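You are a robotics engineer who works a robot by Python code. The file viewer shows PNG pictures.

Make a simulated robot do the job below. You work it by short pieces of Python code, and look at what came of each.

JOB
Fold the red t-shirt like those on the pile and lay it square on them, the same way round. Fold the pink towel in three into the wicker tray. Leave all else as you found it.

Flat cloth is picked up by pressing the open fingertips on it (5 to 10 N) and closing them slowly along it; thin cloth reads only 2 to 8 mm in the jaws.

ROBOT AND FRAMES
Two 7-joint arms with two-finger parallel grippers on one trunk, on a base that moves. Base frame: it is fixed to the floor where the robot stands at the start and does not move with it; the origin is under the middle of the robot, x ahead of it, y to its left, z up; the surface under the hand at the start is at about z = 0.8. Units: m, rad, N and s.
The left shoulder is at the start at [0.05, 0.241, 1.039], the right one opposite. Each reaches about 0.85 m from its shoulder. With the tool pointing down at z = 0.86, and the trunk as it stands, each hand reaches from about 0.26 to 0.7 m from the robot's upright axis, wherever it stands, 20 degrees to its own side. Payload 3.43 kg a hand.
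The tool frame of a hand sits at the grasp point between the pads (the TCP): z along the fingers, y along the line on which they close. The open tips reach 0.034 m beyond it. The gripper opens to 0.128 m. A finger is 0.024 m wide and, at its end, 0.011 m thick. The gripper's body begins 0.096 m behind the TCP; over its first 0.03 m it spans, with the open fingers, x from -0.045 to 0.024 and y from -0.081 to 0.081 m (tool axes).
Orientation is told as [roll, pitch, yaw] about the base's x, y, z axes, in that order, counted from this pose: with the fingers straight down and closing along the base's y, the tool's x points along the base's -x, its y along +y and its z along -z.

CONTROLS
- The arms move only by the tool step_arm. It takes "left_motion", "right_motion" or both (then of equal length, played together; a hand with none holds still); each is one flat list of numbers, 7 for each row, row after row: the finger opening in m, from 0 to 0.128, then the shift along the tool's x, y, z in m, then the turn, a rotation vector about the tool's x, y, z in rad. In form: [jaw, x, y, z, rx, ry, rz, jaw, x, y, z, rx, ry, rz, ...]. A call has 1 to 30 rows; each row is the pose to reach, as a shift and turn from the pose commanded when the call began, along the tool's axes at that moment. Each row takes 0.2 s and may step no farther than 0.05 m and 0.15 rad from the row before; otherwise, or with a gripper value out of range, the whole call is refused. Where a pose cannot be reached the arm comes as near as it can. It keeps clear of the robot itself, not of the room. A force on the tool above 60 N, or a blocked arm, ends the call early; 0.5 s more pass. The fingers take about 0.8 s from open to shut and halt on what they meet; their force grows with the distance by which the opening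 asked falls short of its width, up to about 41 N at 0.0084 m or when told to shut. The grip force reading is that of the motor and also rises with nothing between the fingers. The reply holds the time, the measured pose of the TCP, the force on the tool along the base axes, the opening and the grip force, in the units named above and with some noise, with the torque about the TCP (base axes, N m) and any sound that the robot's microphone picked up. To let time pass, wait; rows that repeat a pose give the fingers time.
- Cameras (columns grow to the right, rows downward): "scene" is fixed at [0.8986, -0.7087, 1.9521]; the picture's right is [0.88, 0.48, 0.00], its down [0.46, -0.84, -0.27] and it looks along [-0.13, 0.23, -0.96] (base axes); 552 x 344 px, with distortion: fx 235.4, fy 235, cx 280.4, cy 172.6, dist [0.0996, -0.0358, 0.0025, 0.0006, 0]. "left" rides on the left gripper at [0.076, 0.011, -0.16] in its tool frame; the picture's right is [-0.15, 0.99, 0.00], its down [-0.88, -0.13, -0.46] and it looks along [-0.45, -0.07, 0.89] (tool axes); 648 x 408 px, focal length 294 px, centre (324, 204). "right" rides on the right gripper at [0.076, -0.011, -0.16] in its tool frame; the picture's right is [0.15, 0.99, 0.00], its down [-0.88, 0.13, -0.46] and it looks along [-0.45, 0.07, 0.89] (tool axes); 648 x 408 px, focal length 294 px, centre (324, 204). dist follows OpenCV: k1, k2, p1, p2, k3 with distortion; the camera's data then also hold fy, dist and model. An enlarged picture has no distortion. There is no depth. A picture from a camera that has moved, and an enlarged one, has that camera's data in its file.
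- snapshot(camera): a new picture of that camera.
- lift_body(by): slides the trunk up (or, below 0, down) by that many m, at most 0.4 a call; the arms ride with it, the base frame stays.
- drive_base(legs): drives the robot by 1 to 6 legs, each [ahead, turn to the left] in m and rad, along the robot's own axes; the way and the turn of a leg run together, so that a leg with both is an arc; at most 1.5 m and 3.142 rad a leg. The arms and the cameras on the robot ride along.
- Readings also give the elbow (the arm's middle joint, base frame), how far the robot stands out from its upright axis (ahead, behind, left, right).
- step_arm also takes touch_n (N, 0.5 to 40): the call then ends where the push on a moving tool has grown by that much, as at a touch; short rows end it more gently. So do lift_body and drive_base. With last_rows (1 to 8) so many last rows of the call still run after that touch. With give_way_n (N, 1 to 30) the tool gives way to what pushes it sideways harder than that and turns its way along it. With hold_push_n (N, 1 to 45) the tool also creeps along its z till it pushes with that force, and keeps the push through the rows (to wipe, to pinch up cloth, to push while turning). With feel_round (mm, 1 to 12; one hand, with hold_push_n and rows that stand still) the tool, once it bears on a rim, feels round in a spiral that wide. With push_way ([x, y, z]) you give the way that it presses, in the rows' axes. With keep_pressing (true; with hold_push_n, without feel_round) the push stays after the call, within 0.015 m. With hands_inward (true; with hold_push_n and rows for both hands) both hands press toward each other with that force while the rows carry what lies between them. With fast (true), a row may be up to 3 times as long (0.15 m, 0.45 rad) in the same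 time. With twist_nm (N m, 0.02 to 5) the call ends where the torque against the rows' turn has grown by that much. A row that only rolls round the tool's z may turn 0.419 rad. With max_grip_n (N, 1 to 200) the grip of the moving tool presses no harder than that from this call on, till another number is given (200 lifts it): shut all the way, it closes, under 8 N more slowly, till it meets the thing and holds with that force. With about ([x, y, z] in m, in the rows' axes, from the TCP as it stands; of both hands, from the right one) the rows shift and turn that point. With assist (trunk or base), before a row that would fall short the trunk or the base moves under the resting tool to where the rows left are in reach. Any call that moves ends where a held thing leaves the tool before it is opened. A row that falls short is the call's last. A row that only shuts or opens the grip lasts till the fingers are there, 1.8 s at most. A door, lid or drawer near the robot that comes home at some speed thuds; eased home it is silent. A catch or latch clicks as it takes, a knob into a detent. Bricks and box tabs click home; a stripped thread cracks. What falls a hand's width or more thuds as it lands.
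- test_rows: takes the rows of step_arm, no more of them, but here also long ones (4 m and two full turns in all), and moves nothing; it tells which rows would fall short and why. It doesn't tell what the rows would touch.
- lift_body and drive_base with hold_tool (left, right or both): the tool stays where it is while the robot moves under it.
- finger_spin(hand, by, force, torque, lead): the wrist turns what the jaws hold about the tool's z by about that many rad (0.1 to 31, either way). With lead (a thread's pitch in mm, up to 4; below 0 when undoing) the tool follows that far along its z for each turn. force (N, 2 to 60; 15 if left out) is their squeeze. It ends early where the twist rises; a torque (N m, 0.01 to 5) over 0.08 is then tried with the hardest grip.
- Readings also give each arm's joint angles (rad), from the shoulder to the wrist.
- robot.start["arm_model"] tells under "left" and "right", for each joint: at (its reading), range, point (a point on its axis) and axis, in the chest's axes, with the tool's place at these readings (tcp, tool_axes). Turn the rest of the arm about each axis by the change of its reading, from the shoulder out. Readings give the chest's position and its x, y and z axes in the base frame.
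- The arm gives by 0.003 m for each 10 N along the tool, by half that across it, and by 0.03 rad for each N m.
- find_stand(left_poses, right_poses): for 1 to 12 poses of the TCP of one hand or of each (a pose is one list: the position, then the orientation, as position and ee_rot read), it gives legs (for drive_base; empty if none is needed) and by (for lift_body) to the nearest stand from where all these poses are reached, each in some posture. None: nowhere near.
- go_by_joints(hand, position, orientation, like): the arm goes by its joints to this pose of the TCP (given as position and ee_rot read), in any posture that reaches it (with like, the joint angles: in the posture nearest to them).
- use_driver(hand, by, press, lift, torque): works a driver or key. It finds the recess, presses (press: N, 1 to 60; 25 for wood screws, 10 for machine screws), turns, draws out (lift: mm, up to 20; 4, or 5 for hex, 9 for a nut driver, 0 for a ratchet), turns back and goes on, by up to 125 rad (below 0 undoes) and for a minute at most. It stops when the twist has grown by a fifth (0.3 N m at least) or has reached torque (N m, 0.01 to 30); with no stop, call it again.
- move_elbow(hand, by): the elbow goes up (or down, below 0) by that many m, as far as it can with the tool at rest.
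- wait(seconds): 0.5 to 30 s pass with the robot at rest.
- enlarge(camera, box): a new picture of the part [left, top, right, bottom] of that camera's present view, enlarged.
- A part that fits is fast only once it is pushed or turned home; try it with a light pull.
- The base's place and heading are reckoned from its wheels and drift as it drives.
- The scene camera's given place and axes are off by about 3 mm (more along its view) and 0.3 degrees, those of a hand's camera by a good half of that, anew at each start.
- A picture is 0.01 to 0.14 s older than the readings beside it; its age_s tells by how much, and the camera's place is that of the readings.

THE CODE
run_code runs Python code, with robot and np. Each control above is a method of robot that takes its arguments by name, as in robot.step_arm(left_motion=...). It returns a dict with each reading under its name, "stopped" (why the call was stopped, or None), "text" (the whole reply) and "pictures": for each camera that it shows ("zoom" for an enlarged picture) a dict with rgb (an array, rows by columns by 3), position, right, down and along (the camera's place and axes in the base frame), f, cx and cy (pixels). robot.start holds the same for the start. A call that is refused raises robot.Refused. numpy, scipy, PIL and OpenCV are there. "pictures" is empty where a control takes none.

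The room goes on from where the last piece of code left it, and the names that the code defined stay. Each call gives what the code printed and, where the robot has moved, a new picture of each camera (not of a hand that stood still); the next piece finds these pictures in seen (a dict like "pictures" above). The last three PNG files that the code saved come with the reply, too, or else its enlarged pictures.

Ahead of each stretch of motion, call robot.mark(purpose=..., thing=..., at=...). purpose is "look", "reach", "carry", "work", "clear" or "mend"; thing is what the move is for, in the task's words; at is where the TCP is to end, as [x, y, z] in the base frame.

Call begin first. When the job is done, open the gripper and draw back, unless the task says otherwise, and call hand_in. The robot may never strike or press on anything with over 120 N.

Request:
begin()

```text
The code runs in /workdir/runs/start0.
time: 0.0
left_position: [0.4347, 0.0723, 1.0151]
left_ee_rot: [-0.002, 0.0, 0.002]
left_wrist_force: [0.0, 0.0, 0.0]
left_moment: [0.0, 0.0, 0.0]
left_opening: 0.1281
left_grip_force: 0.1
left_joint angles: [2.143, 0.374, -1.663, 1.515, -1.045, 1.716, -1.984]
left_elbow: [0.3, 0.336, 1.197]
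right_position: [0.3955, -0.1935, 1.0084]
right_ee_rot: [-0.002, -0.002, 0.004]
right_wrist_force: [0.0, 0.0, 0.0]
right_moment: [0.0, 0.0, 0.0]
right_opening: 0.1281
right_grip_force: 0.0
right_joint angles: [2.285, 0.759, -1.796, 1.826, -1.011, 1.714, -2.096]
right_elbow: [0.233, -0.44, 1.191]
trunk travel left (down, up): [-0.21, 0.191]
robot x, y, heading: [-0.0003, 0.0014, 0.001]
stands out: [0.48, 0.28, 0.4, 0.51]
chest position: [0.0, 0.0, 1.0386]
chest axes: [[1.0, 0.0, 0.0], [0.0, 1.0, 0.0], [0.0, 0.0, 1.0]]
at 0 s; pictures: scene, right, left
```

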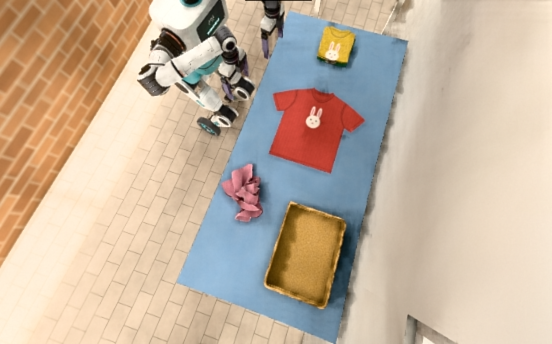

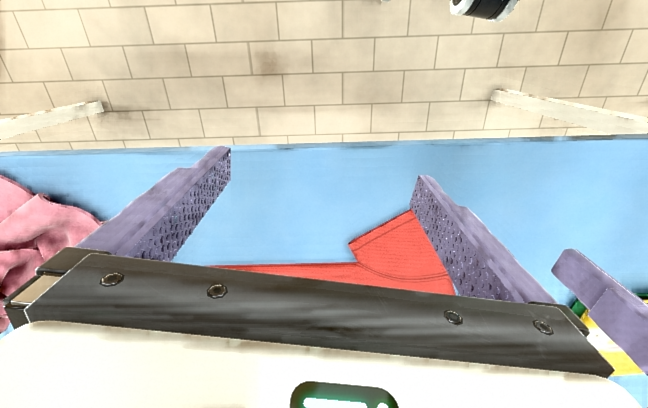

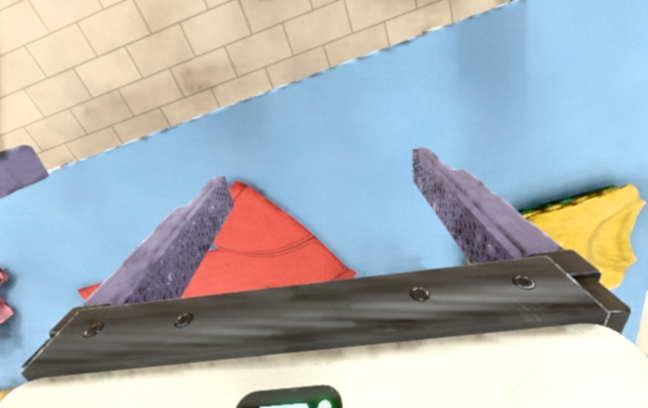

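```python
from PIL import Image
import cv2, json
print(robot.start.keys())
for k,v in robot.start['pictures'].items():
    print(k,{a:b for a,b in v.items() if a!='rgb'})
z1=robot.enlarge(camera='scene',box=[300,15,380,80])
z2=robot.enlarge(camera='scene',box=[255,70,385,185])
z3=robot.enlarge(camera='scene',box=[200,145,290,235])
for z in (z1,z2,z3):
    p=z['pictures']['zoom']; print({a:b for a,b in p.items() if a!='rgb'}, p['rgb'].shape)
print(robot.start['arm_model'])
```

```text
dict_keys(['stopped', 'text', 'time', 'left_position', 'left_ee_rot', 'left_wrist_force', 'left_moment', 'left_opening', 'left_grip_force', 'left_joint angles', 'left_elbow', 'right_position', 'right_ee_rot', 'right_wrist_force', 'right_moment', 'right_opening', 'right_grip_force', 'right_joint angles', 'right_elbow', 'trunk travel left (down, up)', 'robot x, y, heading', 'stands out', 'chest position', 'chest axes', 'pictures', 'arm_model'])
scene {'position': array([ 0.8986, -0.7087,  1.9521]), 'right': array([0.8759, 0.4824, 0.    ]), 'down': array([ 0.4649, -0.8441, -0.2673]), 'along': array([-0.129 ,  0.2342, -0.9636]), 'f': 235.4, 'cx': 280.4, 'cy': 172.6, 'fy': 235.0, 'dist': array([ 0.0996, -0.0358,  0.0025,  0.0006,  0.    ]), 'model': 'radial', 'age_s': 0.032}
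right {'position': array([ 0.3198, -0.2044,  1.168 ]), 'right': array([-0.1506,  0.9886, -0.0028]), 'down': array([0.8791, 0.1353, 0.4569]), 'along': array([ 0.452 ,  0.0663, -0.8896]), 'f': 294.4, 'cx': 324.0, 'cy': 204.0, 'age_s': 0.029}
left {'position': array([0.3596, 0.0837, 1.1743]), 'right': array([ 0.1435,  0.9896, -0.0016]), 'down': array([ 0.8803, -0.1269,  0.4571]), 'along': array([ 0.4521, -0.0669, -0.8894]), 'f': 294.4, 'cx': 324.0, 'cy': 204.0, 'age_s': 0.05}
{'position': array([ 0.8986, -0.7087,  1.9521]), 'right': array([0.8759, 0.4824, 0.    ]), 'down': array([ 0.4649, -0.8441, -0.2673]), 'along': array([-0.129 ,  0.2342, -0.9636]), 'f': 1304.6, 'cx': -45.3, 'cy': 848.4, 'age_s': 0.032} (347, 552, 3)
{'position': array([ 0.8986, -0.7087,  1.9521]), 'right': array([0.8759, 0.4824, 0.    ]), 'down': array([ 0.4649, -0.8441, -0.2673]), 'along': array([-0.129 ,  0.2342, -0.9636]), 'f': 717.4, 'cx': 158.1, 'cy': 308.6, 'age_s': 0.032} (347, 552, 3)
{'position': array([ 0.8986, -0.7087,  1.9521]), 'right': array([0.8759, 0.4824, 0.    ]), 'down': array([ 0.4649, -0.8441, -0.2673]), 'along': array([-0.129 ,  0.2342, -0.9636]), 'f': 911.0, 'cx': 411.3, 'cy': 106.9, 'age_s': 0.032} (347, 552, 3)
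{'left': {'at': [2.14239, 0.3742, -1.66312, 1.51564, -1.04528, 1.71653, -1.98409], 'range': [[-1.15192, 2.96706], [-0.40143, 2.56563], [-2.56563, 2.56563], [0.03491, 2.51327], [-2.86234, 2.86234], [-2.00713, 2.00713], [-3.00197, 3.00197]], 'point': [[0.05, 0.1768, 0.0], [0.05, 0.2412, 0.0], [0.1228, 0.2751, 0.0468], [0.2998, 0.3359, 0.1585], [0.3533, 0.2573, 0.1825], [0.4346, 0.0727, 0.2125], [0.4346, 0.0726, 0.1575]], 'axis': [[0.0, -1.0, 0.0], [-0.541, 0.0, 0.841], [-0.7828, -0.3655, -0.5036], [0.5104, 0.0858, -0.8556], [-0.3985, 0.9053, -0.147], [0.9152, 0.4029, 0.0001], [-0.0008, 0.0016, 1.0]], 'slides': [False, False, False, False, False, False, False], 'tcp': [0.4348, 0.0723, -0.0235], 'tool_axes': [[-1.0, -0.0015, -0.0008], [-0.0015, 1.0, -0.0016], [0.0008, -0.0016, -1.0]]}, 'right': {'at': [2.28499, 0.75939, -1.79629, 1.82561, -1.01072, 1.71479, -2.09684], 'range': [[-1.15192, 2.96706], [-0.40143, 2.56563], [-2.56563, 2.56563], [0.03491, 2.51327], [-2.86234, 2.86234], [-2.00713, 2.00713], [-3.00197, 3.00197]], 'point': [[0.05, -0.1767, 0.0], [0.05, -0.2411, 0.0], [0.101, -0.3052, 0.0442], [0.2329, -0.4405, 0.1527], [0.2943, -0.3679, 0.1769], [0.3951, -0.1929, 0.2059], [0.3952, -0.1931, 0.1509]], 'axis': [[0.0, -1.0, 0.0], [0.655, 0.0, -0.7556], [0.548, -0.6885, 0.475], [-0.5221, 0.1622, 0.8373], [0.4943, 0.8576, 0.1421], [-0.8662, 0.4997, -0.0023], [0.0014, -0.0023, -1.0]], 'slides': [False, False, False, False, False, False, False], 'tcp': [0.3955, -0.1935, -0.0301], 'tool_axes': [[-1.0, -0.0028, -0.0014], [-0.0028, 1.0, -0.0023], [0.0014, -0.0023, -1.0]]}}
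at 0 s; pictures: 002_zoom.png, 003_zoom.png, 004_zoom.png
```

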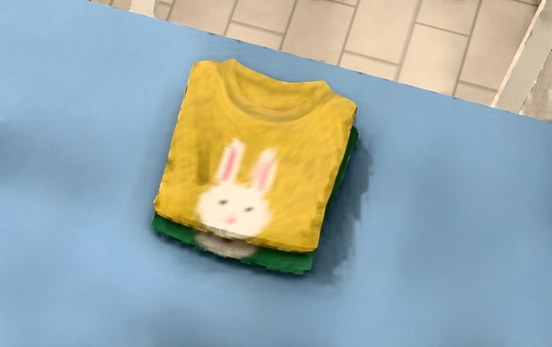

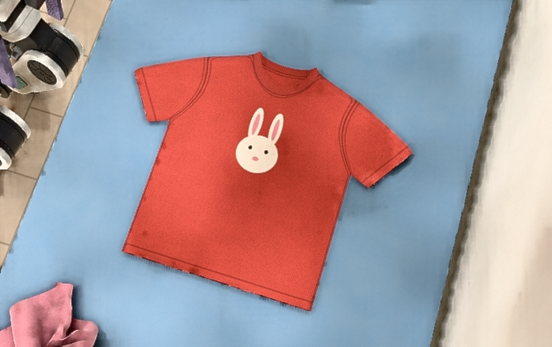

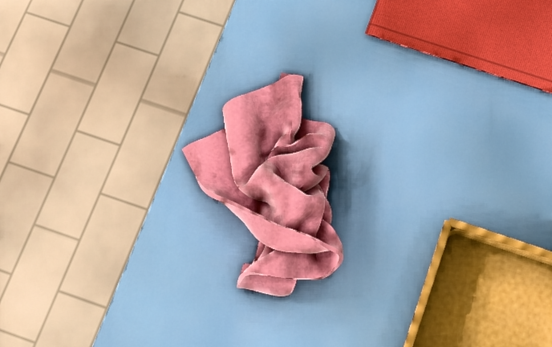

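```python
def proj(p,P):
    P=np.asarray(P,float); d=P-p['position']
    x=d@p['right']; y=d@p['down']; z=d@p['along']
    x=x/z; y=y/z
    if 'dist' in p:
        k1,k2,p1,p2,k3=p['dist']; r2=x*x+y*y; k=1+k1*r2+k2*r2*r2+k3*r2**3
        x,y=x*k+2*p1*x*y+p2*(r2+2*x*x), y*k+p1*(r2+2*y*y)+2*p2*x*y
    return np.stack([p['cx']+p['f']*x,p['cy']+p.get('fy',p['f'])*y],-1)
def ray(p,u,v):
    x=(u-p['cx'])/p['f']; y=(v-p['cy'])/p.get('fy',p['f'])
    if 'dist' in p:
        K=np.eye(3); x,y=cv2.undistortPoints(np.array([[[x,y]]],float),K,np.array(p['dist']))[0,0]
    d=p['along']+x*p['right']+y*p['down']; return d/np.linalg.norm(d)
def bp(p,u,v,z=0.8):
    d=ray(p,u,v); return p['position']+d*(z-p['position'][2])/d[2]
def tri(obs):
    A=np.zeros((3,3)); b=np.zeros(3)
    for p,u,v in obs:
        d=ray(p,u,v); M=np.eye(3)-np.outer(d,d); A+=M; b+=M@p['position']
    X=np.linalg.solve(A,b); return X,[np.round(proj(p,X)-[u,v],1) for p,u,v in obs]
from PIL import ImageDraw
def ortho(pics,x0,x1,y0,y1,z=0.8,s=1500,grid=0.05,name=None,pts=None):
    # image: up = +x, left = +y
    if isinstance(pics,dict): pics=[pics]
    H=int(round((x1-x0)*s)); W=int(round((y1-y0)*s))
    xs=x1-(np.arange(H)+.5)/s; ys=y1-(np.arange(W)+.5)/s
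    X,Y=np.meshgrid(xs,ys,indexing='ij'); P=np.stack([X,Y,np.full_like(X,z)],-1)
    out=np.zeros((H,W,3),np.uint8)
    for p in pics:
        uv=proj(p,P).astype(np.float32); h,w=p['rgb'].shape[:2]
        im=cv2.remap(np.ascontiguousarray(p['rgb']).astype(np.uint8),uv[...,0]-.5,uv[...,1]-.5,cv2.INTER_CUBIC)
        m=(uv[...,0]>1.5)&(uv[...,0]<w-1.5)&(uv[...,1]>1.5)&(uv[...,1]<h-1.5)&((P-p['position'])@p['along']>0)
        out[m]=im[m]
    raw=out.copy()
    I=Image.fromarray(out); D=ImageDraw.Draw(I,'RGBA')
    if grid:
        for gx in np.arange(np.ceil(x0/grid-1e-6)*grid,x1+1e-6,grid):
            r=(x1-gx)*s; D.line([(0,r),(W,r)],fill=(0,0,0,55)); D.text((2,r-11),'%.2f'%gx,fill=(0,0,0,255))
        for gy in np.arange(np.ceil(y0/grid-1e-6)*grid,y1+1e-6,grid):
            c=(y1-gy)*s; D.line([(c,0),(c,H)],fill=(0,0,0,55)); D.text((c+2,2),'%.2f'%gy,fill=(0,0,0,255))
    if pts is not None:
        for q in pts:
            r=(x1-q[0])*s;c=(y1-q[1])*s; D.ellipse([c-3,r-3,c+3,r+3],outline=(0,255,0,255))
    if name: I.save(name)
    return raw
def scene_tiles(x0,x1,y0,y1,z=0.8,tw=92,th=57):
    sc=robot.snapshot(camera='scene')['pictures']['scene']
    c=proj(sc,[[x,y,z] for x in (x0,x1) for y in (y0,y1)])
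    u0,v0=np.maximum(c.min(0)-1,0); u1,v1=np.minimum(c.max(0)+1,[552,344])
    pics=[sc]
    nu=max(1,int(np.ceil((u1-u0)/(tw-8)))); nv=max(1,int(np.ceil((v1-v0)/(th-8))))
    for i in range(nu):
        for j in range(nv):
            a=int(min(u0+i*(tw-8),552-tw)); b=int(min(v0+j*(th-8),344-th))
            pics.append(robot.enlarge(camera='scene',box=[a,b,a+tw,b+th])['pictures']['zoom'])
    return pics
T0=scene_tiles(0.25,1.2,-1.4,0.6)
print(len(T0))
ortho(T0,0.25,1.25,-1.45,0.65,s=700,grid=0.1,name='map.png')
ortho(T0,0.35,1.05,-0.45,0.55,s=1400,name='shirt.png');
```

```text
41
at 0 s; pictures: map.png, shirt.png
```

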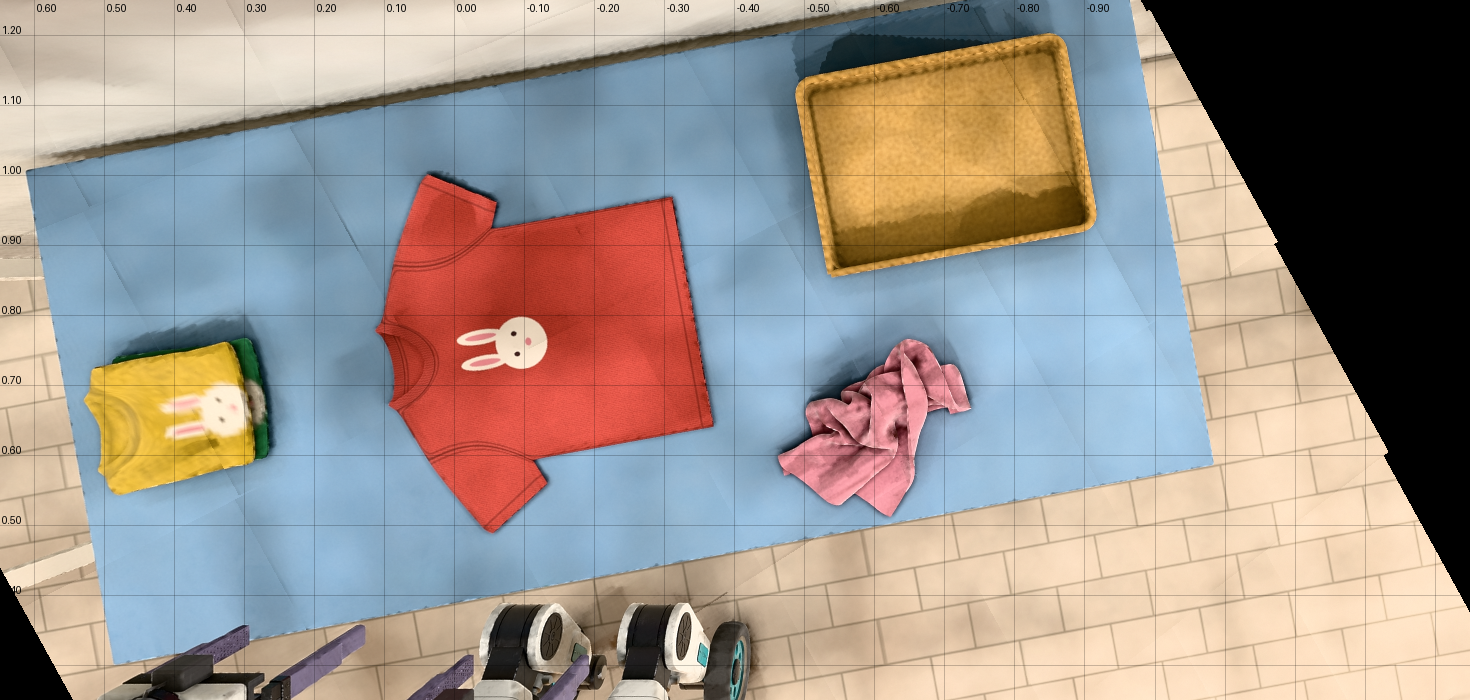

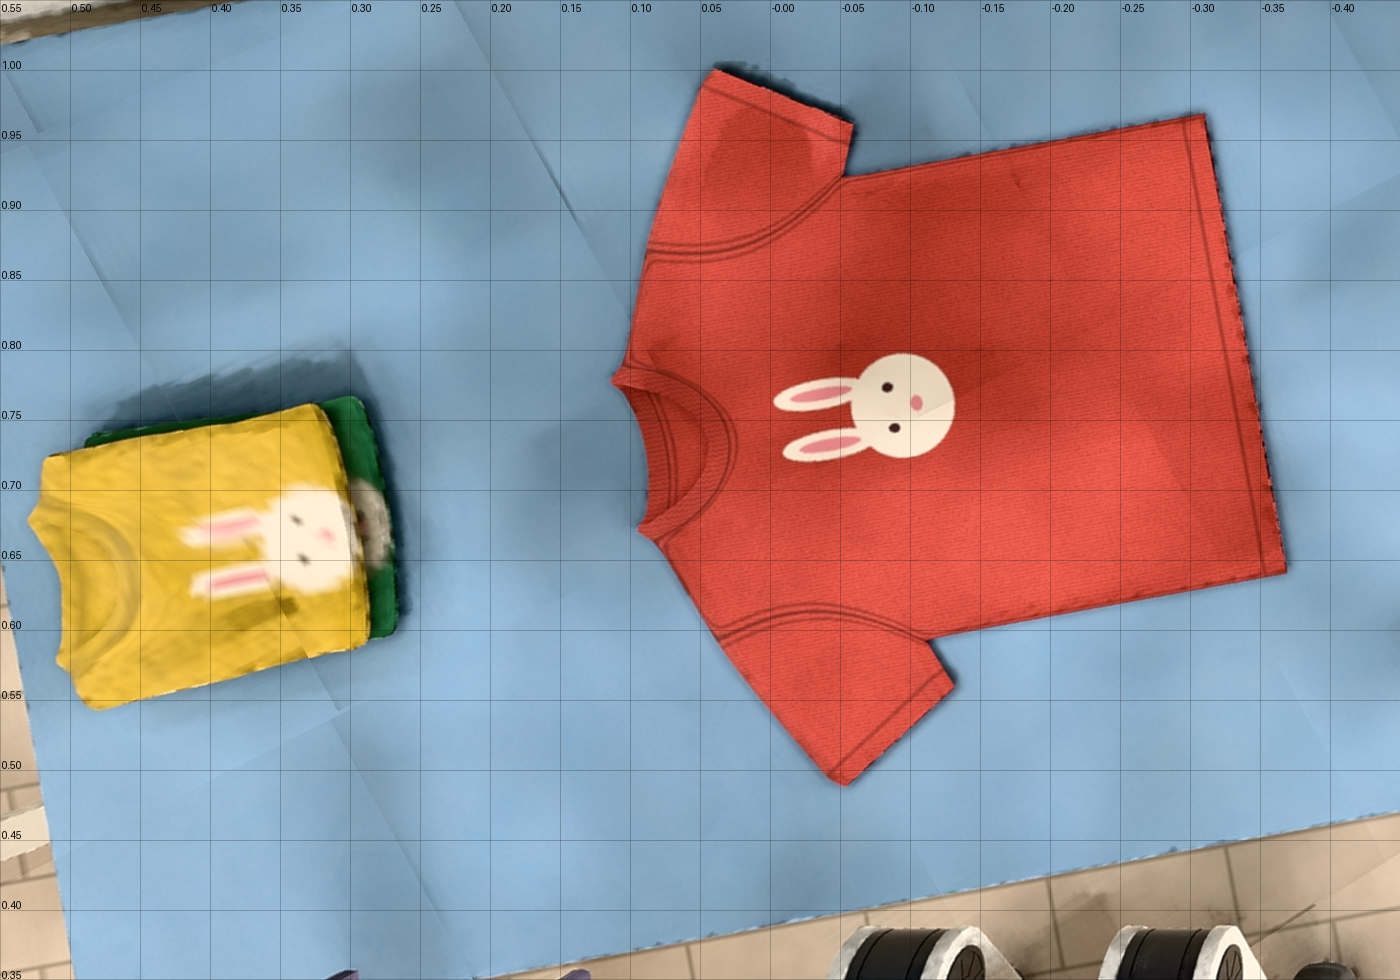

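```python
def zoom(cam,box,name=None,k=2):
    p=robot.enlarge(camera=cam,box=list(box))['pictures']['zoom']
    if name:
        I=Image.fromarray(p['rgb']); I.resize((I.width*k,I.height*k),Image.LANCZOS).save(name)
    return p
zr=zoom('scene',[120,0,300,140],'robot.png')
zl=zoom('left',[500,160,648,300],'pile_l.png')
zt=zoom('scene',[245,195,365,315],'tray.png')
S0=robot.start['pictures']
pl,pr=S0['left'],S0['right']
for nm,p,uv in [('sleeve top L',pl,(238,181)),('sleeve low R',pr,(348,243)),('armpit R',pr,(357,262))]:
    print(nm,[np.round(bp(p,*uv,z),4) for z in (0.79,0.8,0.81)])
for nm,P in [('sleeve top',(0.489,-0.054)),('sleeve low',(0.561,-0.132)),('armpit',(0.593,-0.113))]:
    uv=proj(z2['pictures']['zoom'],[*P,0.8])
    o={'sleeve top':(pl,238,181),'sleeve low':(pr,348,243),'armpit':(pr,357,262)}[nm]
    print(nm,tri([(z2['pictures']['zoom'],*uv),o]))
```

```text
sleeve top L [array([ 0.5015, -0.0601,  0.79  ]), array([ 0.4978, -0.0564,  0.8   ]), array([ 0.4941, -0.0526,  0.81  ])]
sleeve low R [array([ 0.5733, -0.1293,  0.79  ]), array([ 0.5666, -0.1313,  0.8   ]), array([ 0.5599, -0.1333,  0.81  ])]
armpit R [array([ 0.6073, -0.1081,  0.79  ]), array([ 0.5997, -0.1107,  0.8   ]), array([ 0.5921, -0.1132,  0.81  ])]
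sleeve top (array([ 0.49324923, -0.05565478,  0.80625963]), [array([ 1.5, -0.3]), array([-1.6, -1.4])])
sleeve low (array([ 0.56260105, -0.13330947,  0.80513672]), [array([ 0.4, -0.5]), array([-0.6, -0.4])])
armpit (array([ 0.59457157, -0.1137844 ,  0.80546295]), [array([ 0.6, -0.9]), array([-1. , -0.7])])
at 0 s; pictures: robot.png, pile_l.png, tray.png
```

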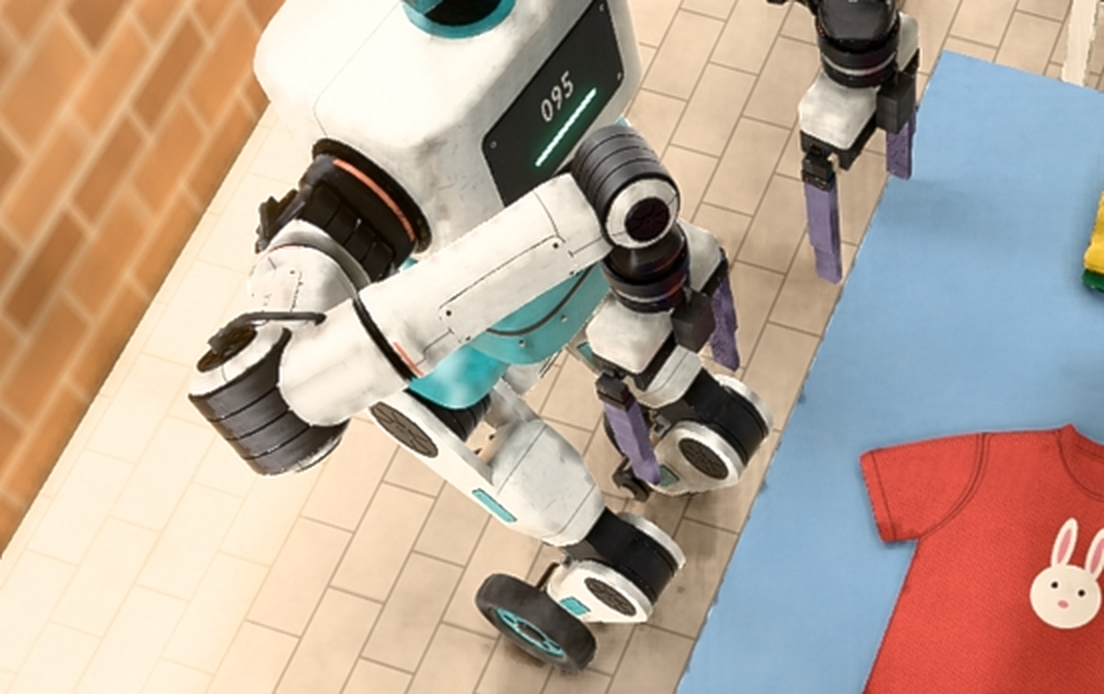

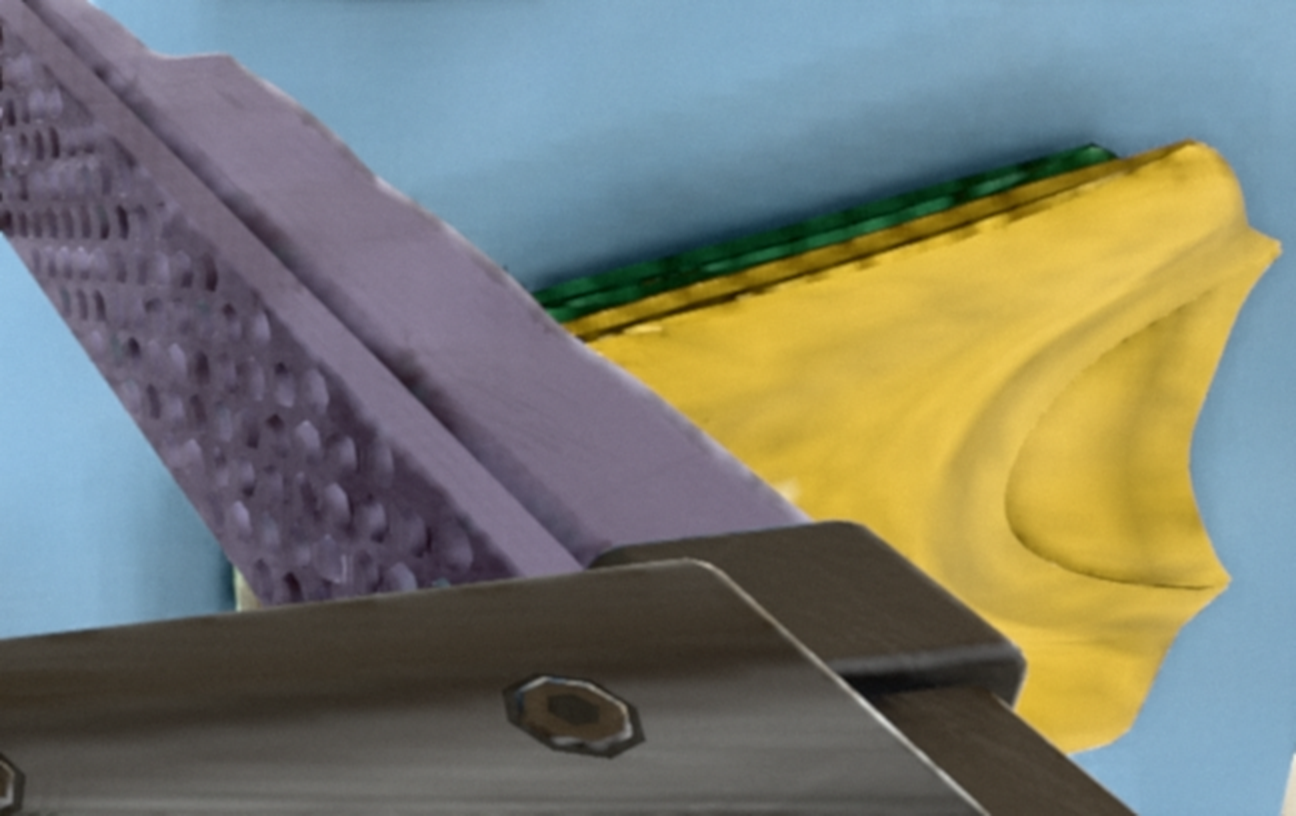

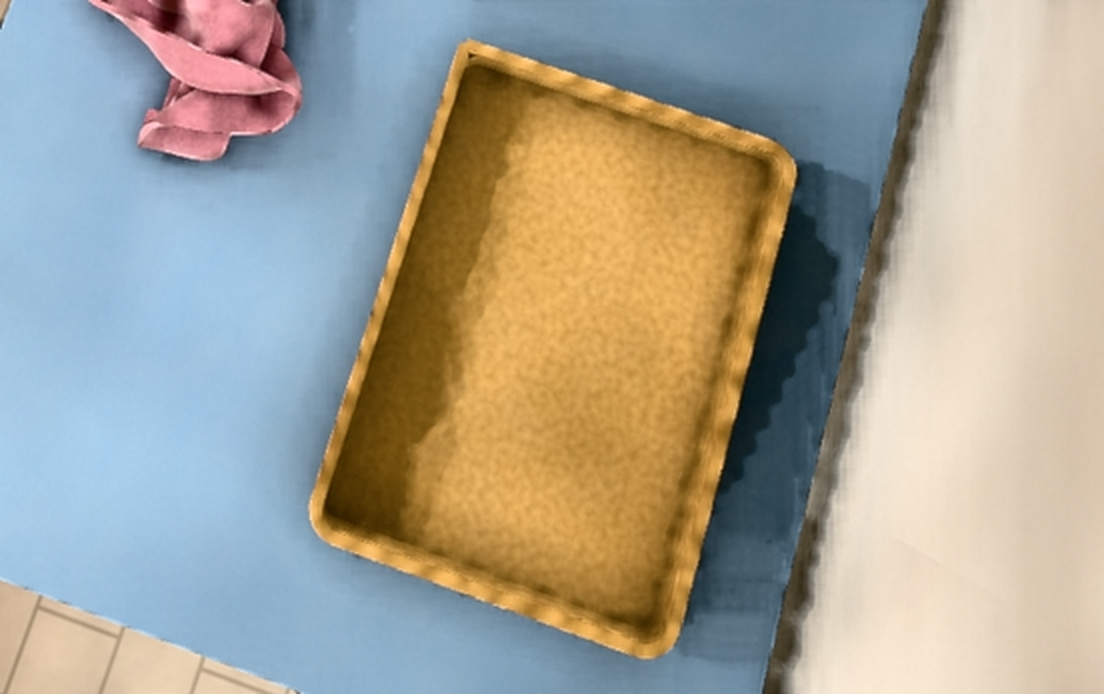

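```python
za=zoom('scene',[170,0,262,57],'r1.png')
zb=zoom('scene',[170,45,262,102],'r2.png')
zc=zoom('scene',[185,75,277,140],'r3.png')
def mirror(p):
    q=dict(p); M=np.array([1,-1,1.])
    for k in('position','right','down','along'): q[k]=p[k]*M
    return q
print('screen top',tri([(zr,495/2,146/2),(mirror(zr),603/2,7/2)]))
print('knee',tri([(zr,660/2,545/2),(mirror(zr),760/2,400/2)]))
print('legs',bp(pr,103,107,0),bp(pr,495,95,0))
# pile collar tips
q=z1['pictures']['zoom']
print('collar near',tri([(q,232,59),(zl,1278/2,248/2)]))
print('collar far',tri([(q,324,82),(zl,1229/2,582/2)]))
print('shoulder near',tri([(q,196,62),(zl,1195/2,142/2)]))
```

```text
screen top (array([ 0.14309809, -0.09091227,  1.076504  ]), [array([-0.3, -0.4]), array([0.3, 0.3])])
knee (array([ 0.21358735, -0.12997997,  0.49734168]), [array([0.4, 0.2]), array([-0.4, -0.3])])
legs [ 0.62968322 -1.01499374  0.        ] [0.36280525 0.44594343 0.        ]
collar near (array([0.58757559, 0.46672592, 0.83809837]), [array([-0.6,  1.3]), array([4.5, 0.6])])
collar far (array([0.68537128, 0.48965505, 0.83533616]), [array([-0.5,  1. ]), array([3.1, 0.7])])
shoulder near (array([0.55701555, 0.43932447, 0.84117863]), [array([-1.2,  2.8]), array([9.5, 1.2])])
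at 0 s; pictures: r1.png, r2.png, r3.png
```

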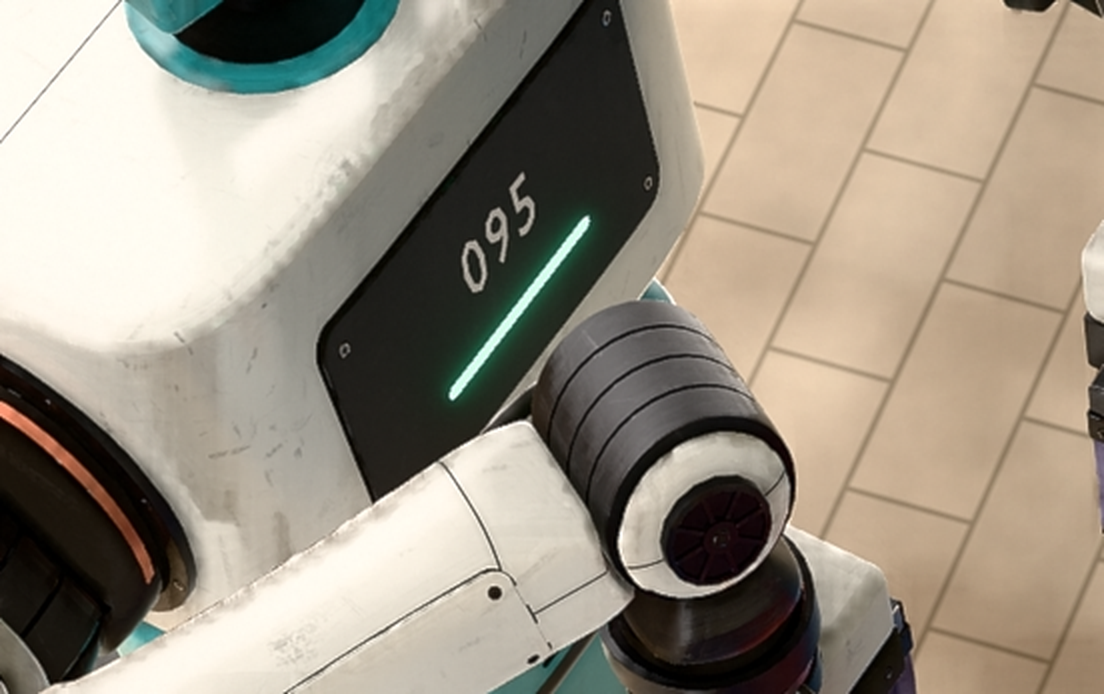

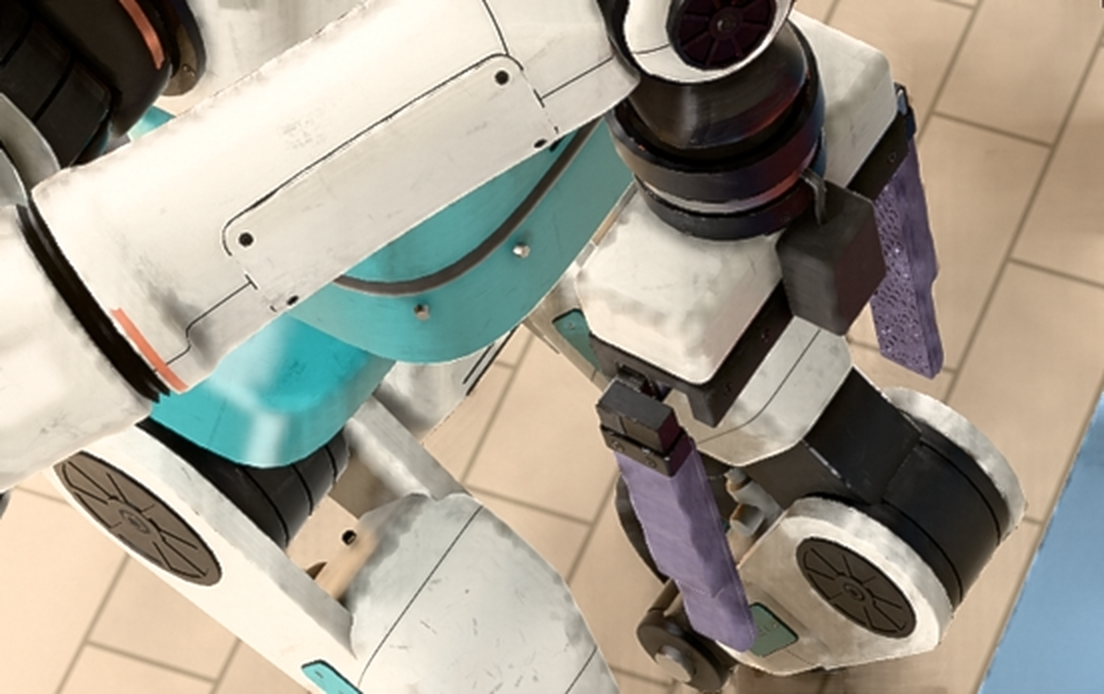

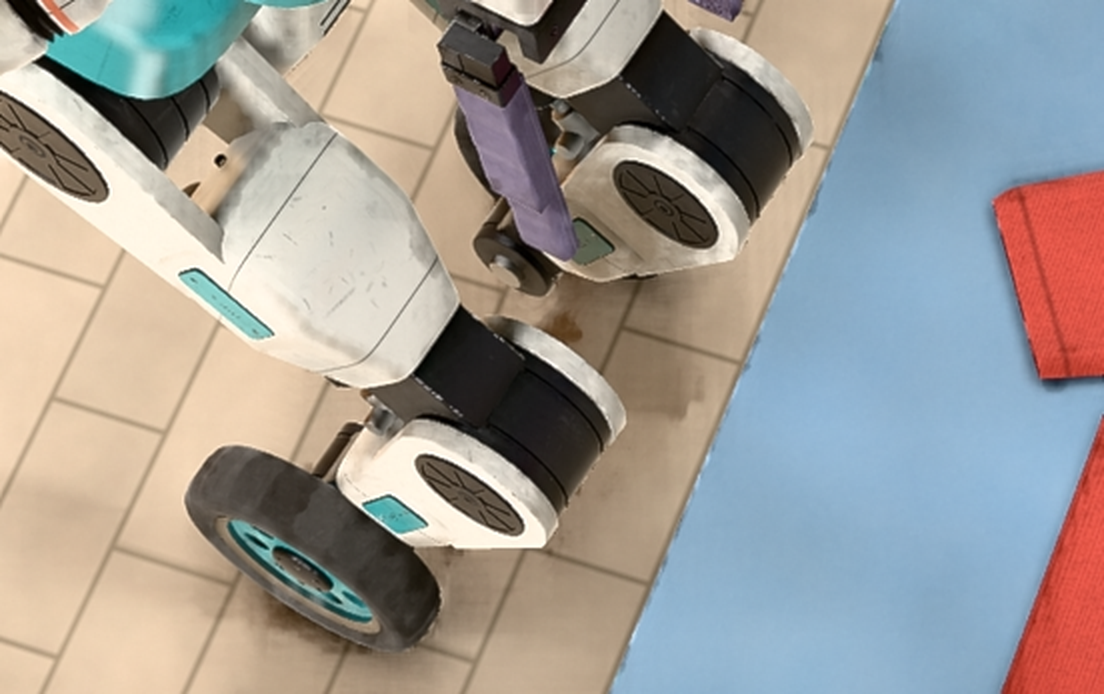

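```python
def bpy(p,u,v,y):
    d=ray(p,u,v); return p['position']+d*(y-p['position'][1])/d[1]
for uv in [(521,250),(422,311),(560,275),(500,335),(430,361),(620,195)]:
    print(uv,[np.round(bpy(zb,uv[0]/2,uv[1]/2,y),3) for y in (0,-0.05,-0.1)])
from scipy.spatial.transform import Rotation as Rot, Slerp
TH=np.radians(10.2); Rt=Rot.from_euler('z',TH).as_matrix()
def W(a,b,z): return Rt@np.array([a,b,z])
def Tb(P): return Rt.T@np.asarray(P,float)
def tcam(p):
    q=dict(p)
    for k in('position','right','down','along'): q[k]=Rt.T@p[k]
    return q
def tortho(pics,*a,**k):
    if isinstance(pics,dict): pics=[pics]
    return ortho([tcam(p) for p in pics],*a,**k)
raw=tortho(T0,0.37,1.05,-0.55,0.45,z=0.803,s=1400,name='shirt_t.png')
tortho(T0,0.58,0.85,0.08,0.42,z=0.838,s=3000,grid=0.02,name='pile_t.png')
tortho(T0,0.36,1.12,-1.2,-0.45,z=0.81,s=1400,name='towel_t.png');
```

```text
(521, 250) [array([0.037, 0.   , 0.696]), array([ 0.097, -0.05 ,  0.785]), array([ 0.158, -0.1  ,  0.874])]
(422, 311) [array([-0.062,  0.   ,  0.59 ]), array([ 0.005, -0.05 ,  0.686]), array([ 0.073, -0.1  ,  0.782])]
(560, 275) [array([0.059, 0.   , 0.691]), array([ 0.118, -0.05 ,  0.78 ]), array([ 0.177, -0.1  ,  0.869])]
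(500, 335) [array([-0.006,  0.   ,  0.605]), array([ 0.058, -0.05 ,  0.7  ]), array([ 0.121, -0.1  ,  0.795])]
(430, 361) [array([-0.075,  0.   ,  0.54 ]), array([-0.006, -0.05 ,  0.64 ]), array([ 0.063, -0.1  ,  0.74 ])]
(620, 195) [array([0.121, 0.   , 0.784]), array([ 0.176, -0.05 ,  0.866]), array([ 0.231, -0.1  ,  0.949])]
at 0 s; pictures: shirt_t.png, pile_t.png, towel_t.png
```

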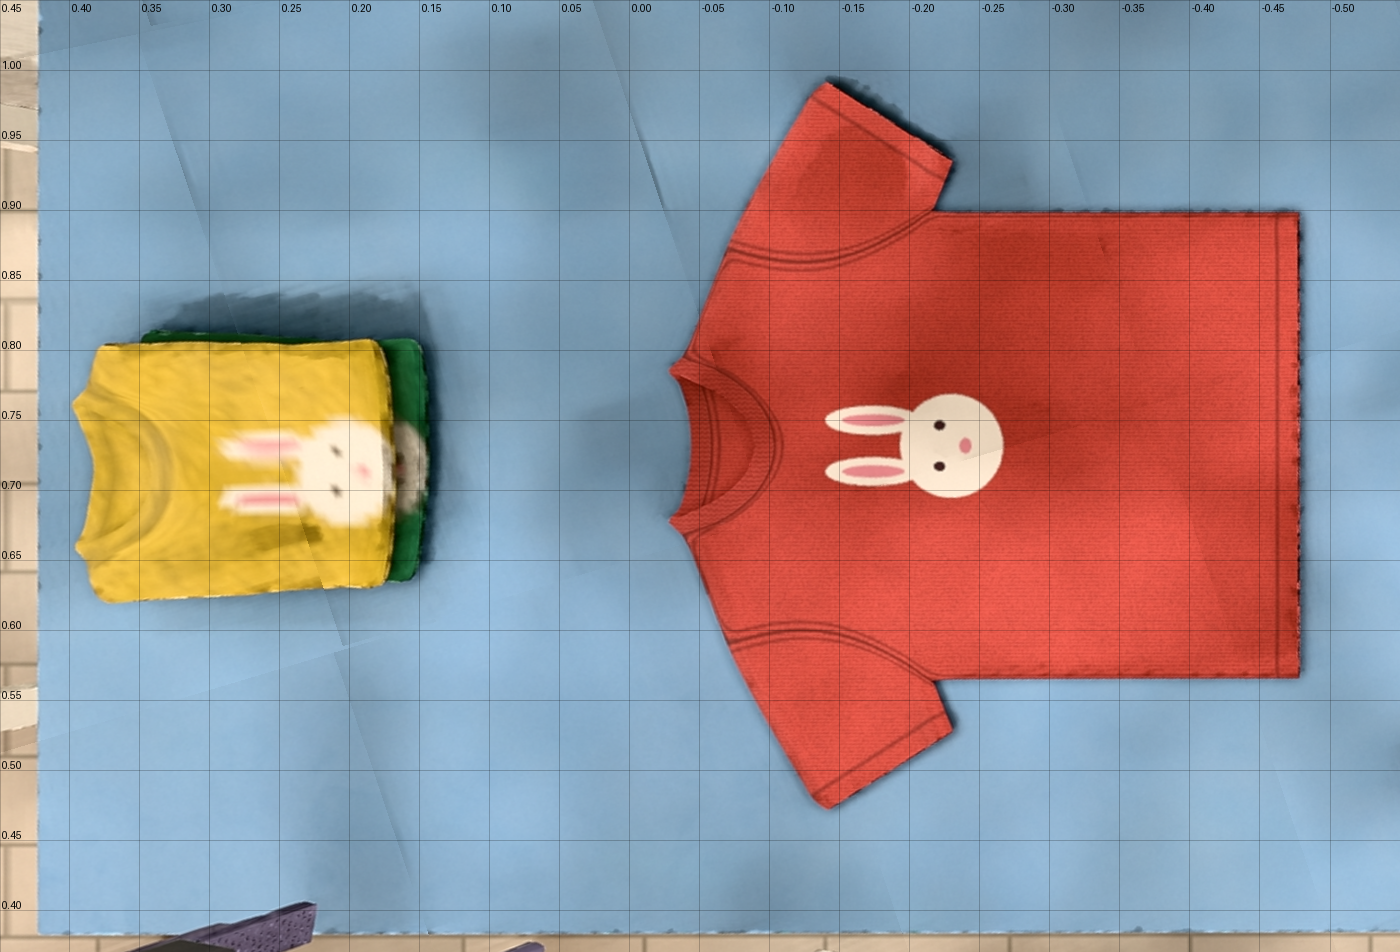

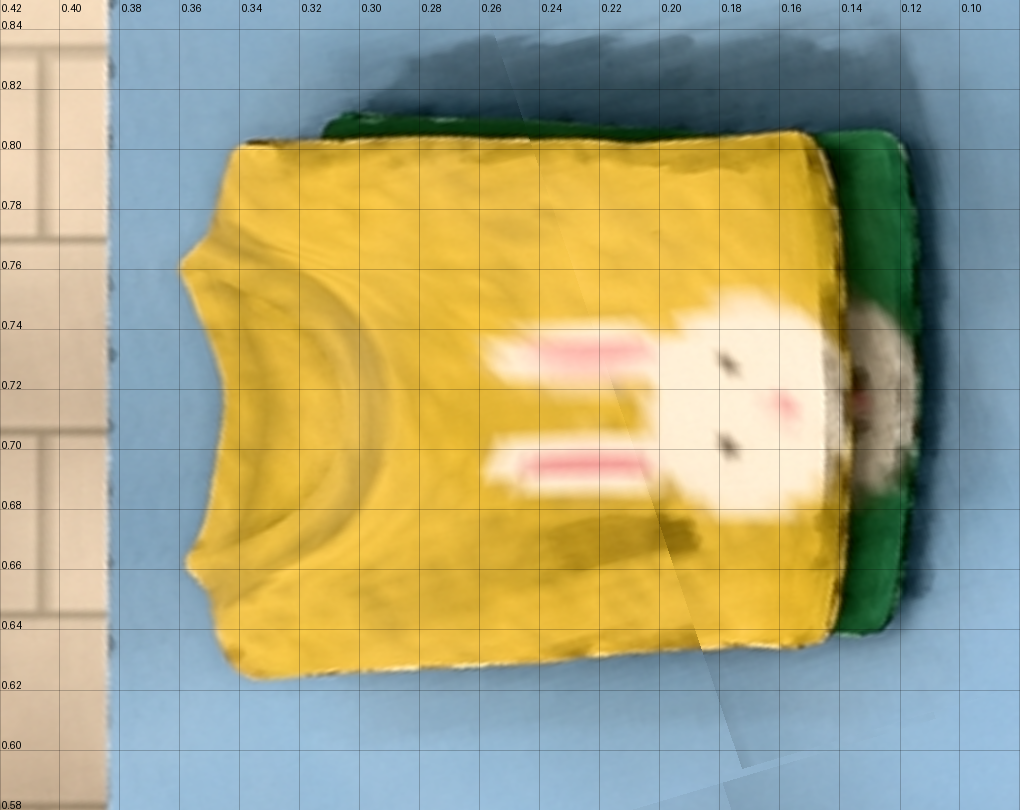

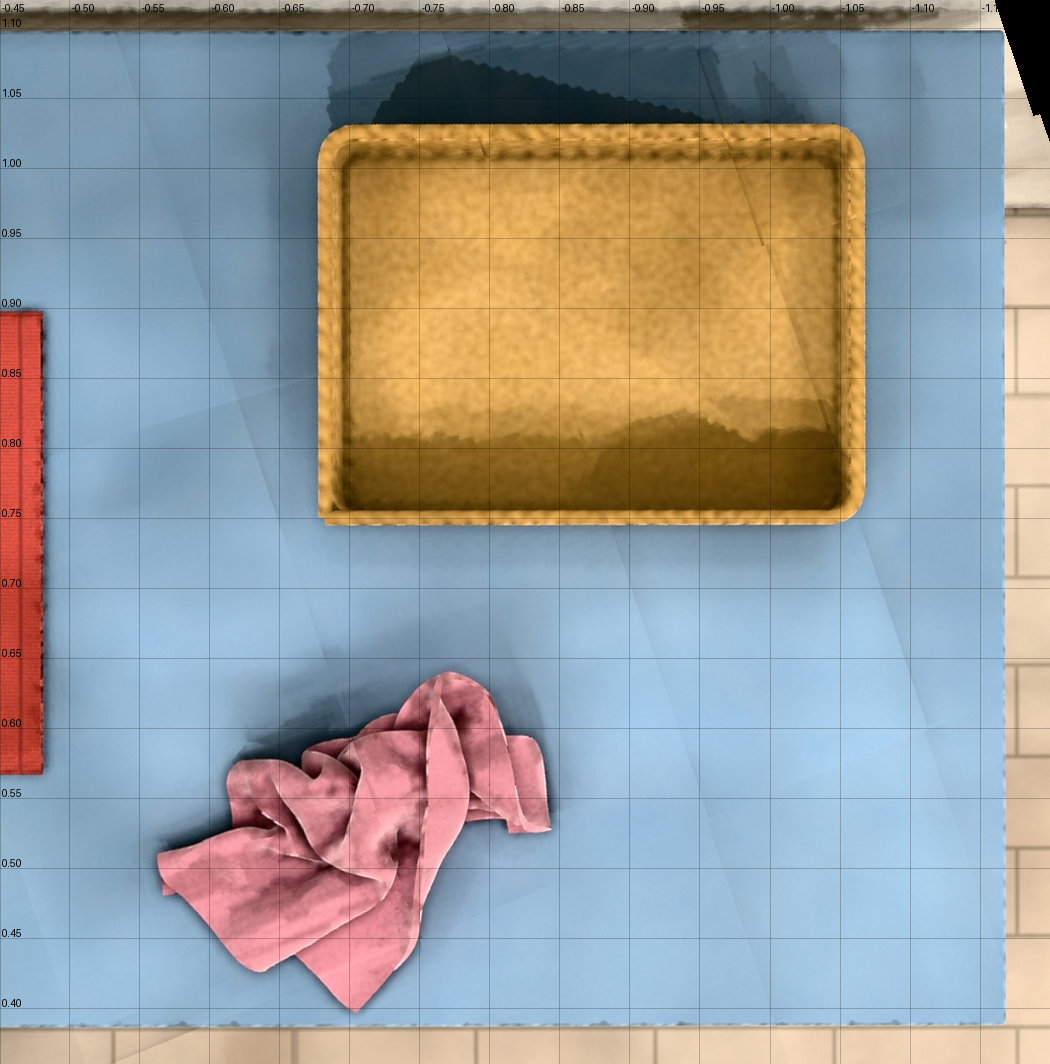

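```python
from scipy.optimize import least_squares
AM=robot.start['arm_model']; R0=np.diag([-1.,1,-1]); TIP=0.034
def fk(h,q):
    m=AM[h]; R=np.eye(3); t=np.zeros(3); pts=[]
    for i in range(7):
        p=np.array(m['point'][i]); ax=np.array(m['axis'][i]); ax=ax/np.linalg.norm(ax)
        pts.append(R@p+t)
        Ri=Rot.from_rotvec(ax*(q[i]-m['at'][i])).as_matrix()
        t=R@(p-Ri@p)+t; R=R@Ri
    return R@np.array(m['tcp'])+t, R@np.array(m['tool_axes']).T, pts
def ori(yaw=0,fwd=0,side=0):
    # table frame, degrees. fwd: fingers point to +a ; side: fingers point to +b
    return Rot.from_euler('y',-fwd,degrees=True).as_matrix()@Rot.from_euler('x',side,degrees=True).as_matrix()@Rot.from_euler('z',yaw,degrees=True).as_matrix()@R0
def ik(h,tip,R,stand,q0=None):
    a,b,hd,zc=stand; Rs=Rot.from_euler('z',hd,degrees=True).as_matrix()
    P=Rs.T@(np.array(tip)-R[:,2]*TIP-np.array([a,b,zc])); Rr=Rs.T@R
    lo,hi=np.array(AM[h]['range']).T
    q0=np.clip(np.array(AM[h]['at']) if q0 is None else q0,lo+.031,hi-.031)
    def f(q):
        p,Rq,_=fk(h,q); return np.r_[(p-P),0.2*Rot.from_matrix(Rq@Rr.T).as_rotvec(),0.002*(q-q0)]
    s=least_squares(f,q0,bounds=(lo+.03,hi-.03)); return s.x,np.linalg.norm(s.fun[:6])
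ST={'r':robot.start}
def meas(h,r=None):
    r=r or ST['r']; R=Rt.T@Rot.from_euler('xyz',r[h+'_ee_rot']).as_matrix()@R0
    return Tb(r[h+'_position'])+R[:,2]*TIP,R
print(meas('left'),meas('right'))
np.set_printoptions(precision=3,suppress=True,linewidth=150)
for zc in (1.04,1.15,1.22):
  stand=(0.17,-0.10,0,zc); print('zc',zc)
  for h,sg,seq in [('left',1,[((0.5,-0.142,0.8),0,0),((0.5,-0.09,1.05),0,-10),((0.45,-0.03,1.31),15,-25),((0.7,-0.03,1.08),35,-10),((0.95,-0.03,0.82),50,0),((0.66,-0.03,0.82),0,0)]),
                 ('right',-1,[((0.586,-0.461,0.8),0,0),((0.55,-0.41,1.0),0,10),((0.45,-0.35,1.225),15,25),((0.66,-0.35,1.02),35,10),((0.865,-0.35,0.82),40,0),((0.745,-0.35,0.82),0,0)])]:
    q=None
    for tip,fw,sd in seq:
        q,e=ik(h,tip,ori(90*sg,fw,sd),stand,q); print(h,tip,round(e,4),q,fk(h,q)[2][3])
```

```text
(array([ 0.44062115, -0.00588834,  0.98110007]), array([[-9.84547809e-01,  1.75115646e-01, -3.50231759e-04],
       [ 1.75115996e-01,  9.84545840e-01, -1.96909430e-03],
       [-4.23516474e-22, -1.99999867e-03, -9.99998000e-01]])) (array([ 0.35503866, -0.26055761,  0.97440014]), array([[-0.9848941 ,  0.17315014,  0.00162349],
       [ 0.17314621,  0.98489341, -0.00231608],
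       [-0.002     , -0.00199999, -0.999996  ]]))
zc 1.04
left (0.5, -0.142, 0.8) 0.0001 [ 2.317 -0.076 -2.136  1.848 -0.839  0.92  -0.131] [0.283 0.201 0.201]
left (0.5, -0.09, 1.05) 0.0 [ 2.588  0.357 -1.866  1.693 -0.568  1.442 -0.372] [0.211 0.332 0.25 ]
left (0.45, -0.03, 1.31) 0.0 [ 2.886  0.447 -1.688  1.133 -0.479  1.869 -0.518] [0.125 0.357 0.278]
left (0.7, -0.03, 1.08) 0.0 [ 2.555  0.478 -1.989  1.689 -1.174  1.152 -0.5  ] [0.214 0.368 0.232]
left (0.95, -0.03, 0.82) 0.0 [ 1.829  0.048 -2.313  1.015 -1.881  0.66  -0.205] [0.353 0.241 0.066]
left (0.66, -0.03, 0.82) 0.0 [ 1.986  0.301 -1.999  1.494 -1.14   1.328 -0.518] [0.329 0.316 0.114]
right (0.586, -0.461, 0.8) 0.0 [ 2.096  1.205 -2.104  1.905 -1.412  1.478 -0.928] [ 0.165 -0.525  0.055]
right (0.55, -0.41, 1.0) 0.0 [ 2.412  1.135 -1.876  1.775 -0.986  1.839 -0.854] [ 0.153 -0.514  0.107]
right (0.45, -0.35, 1.225) 0.0 [ 2.878  1.006 -1.732  1.521 -0.6    1.977 -0.669] [ 0.101 -0.492  0.175]
right (0.66, -0.35, 1.02) 0.0 [ 2.514  1.125 -1.975  2.04  -1.374  1.283 -0.716] [ 0.145 -0.513  0.117]
right (0.865, -0.35, 0.82) 0.0 [ 1.905  0.681 -2.123  1.51  -1.904  0.8   -0.522] [ 0.291 -0.423  0.073]
right (0.745, -0.35, 0.82) 0.0 [ 1.859  0.573 -1.926  1.192 -1.273  1.483 -1.008] [ 0.311 -0.393  0.07 ]
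zc 1.15
left (0.5, -0.142, 0.8) 0.0001 [ 1.689  0.045 -1.935  1.819 -1.54   1.195  0.175] [0.359 0.236 0.029]
left (0.5, -0.09, 1.05) 0.0 [ 2.02   0.437 -1.479  1.956 -1.084  1.494 -0.008] [0.31  0.354 0.127]
left (0.45, -0.03, 1.31) 0.0 [ 2.405  0.635 -1.108  1.695 -0.804  1.786 -0.122] [0.218 0.411 0.199]
left (0.7, -0.03, 1.08) 0.0 [ 1.997  0.61  -1.573  1.93  -1.707  1.354 -0.252] [0.292 0.402 0.11 ]
left (0.95, -0.03, 0.82) 0.0001 [ 1.426  0.088 -1.921  0.849 -2.358  0.726 -0.243] [ 0.356  0.25  -0.051]
left (0.66, -0.03, 0.82) 0.0 [ 1.557  0.352 -1.742  1.488 -1.569  1.394 -0.434] [ 0.348  0.329 -0.007]
right (0.586, -0.461, 0.8) 0.0001 [ 1.851  1.169 -2.178  1.875 -1.569  1.207 -0.899] [ 0.184 -0.52   0.027]
right (0.55, -0.41, 1.0) 0.0 [ 2.212  1.271 -1.923  1.979 -1.164  1.627 -0.857] [ 0.142 -0.532  0.06 ]
right (0.45, -0.35, 1.225) 0.0 [ 2.654  1.291 -1.575  1.956 -0.697  1.832 -0.592] [ 0.099 -0.534  0.093]
right (0.66, -0.35, 1.02) 0.0 [ 2.174  1.25  -1.913  2.225 -1.689  1.151 -0.599] [ 0.149 -0.529  0.06 ]
right (0.865, -0.35, 0.82) 0.0 [ 1.586  0.673 -1.999  1.428 -2.195  0.733 -0.404] [ 0.304 -0.42  -0.004]
right (0.745, -0.35, 0.82) 0.0 [ 1.574  0.588 -1.785  1.185 -1.488  1.375 -0.982] [ 0.319 -0.397 -0.003]
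zc 1.22
left (0.5, -0.142, 0.8) 0.0001 [ 1.406  0.066 -1.896  1.732 -1.796  1.272  0.156] [ 0.355  0.243 -0.057]
left (0.5, -0.09, 1.05) 0.0 [ 1.763  0.439 -1.432  2.059 -1.326  1.507  0.075] [0.333 0.355 0.058]
left (0.45, -0.03, 1.31) 0.0 [ 2.166  0.686 -0.951  1.969 -0.907  1.733  0.01 ] [0.251 0.425 0.15 ]
left (0.7, -0.03, 1.08) 0.0 [ 1.756  0.631 -1.517  2.018 -1.933  1.369 -0.191] [0.308 0.408 0.049]
left (0.95, -0.03, 0.82) 0.0001 [ 1.245 -0.013 -1.851  0.591 -2.471  0.604 -0.279] [ 0.342  0.218 -0.104]
left (0.66, -0.03, 0.82) 0.0 [ 1.389  0.329 -1.726  1.414 -1.711  1.335 -0.455] [ 0.344  0.323 -0.057]
right (0.586, -0.461, 0.8) 0.0001 [ 1.67   1.101 -2.196  1.788 -1.647  1.038 -0.878] [ 0.205 -0.51   0.004]
right (0.55, -0.41, 1.0) 0.0 [ 2.039  1.316 -1.944  2.043 -1.299  1.478 -0.869] [ 0.139 -0.536  0.037]
right (0.45, -0.35, 1.225) 0.0 [ 2.498  1.458 -1.529  2.179 -0.777  1.737 -0.616] [ 0.082 -0.547  0.044]
right (0.66, -0.35, 1.02) 0.0001 [ 1.933  1.282 -1.902  2.272 -1.922  1.043 -0.524] [ 0.152 -0.533  0.032]
right (0.865, -0.35, 0.82) 0.0 [ 1.397  0.624 -1.936  1.302 -2.34   0.661 -0.355] [ 0.307 -0.407 -0.052]
right (0.745, -0.35, 0.82) 0.0001 [ 1.396  0.553 -1.704  1.101 -1.604  1.304 -1.008] [ 0.32  -0.387 -0.05 ]
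at 0 s; pictures: none, as the robot has not moved
```

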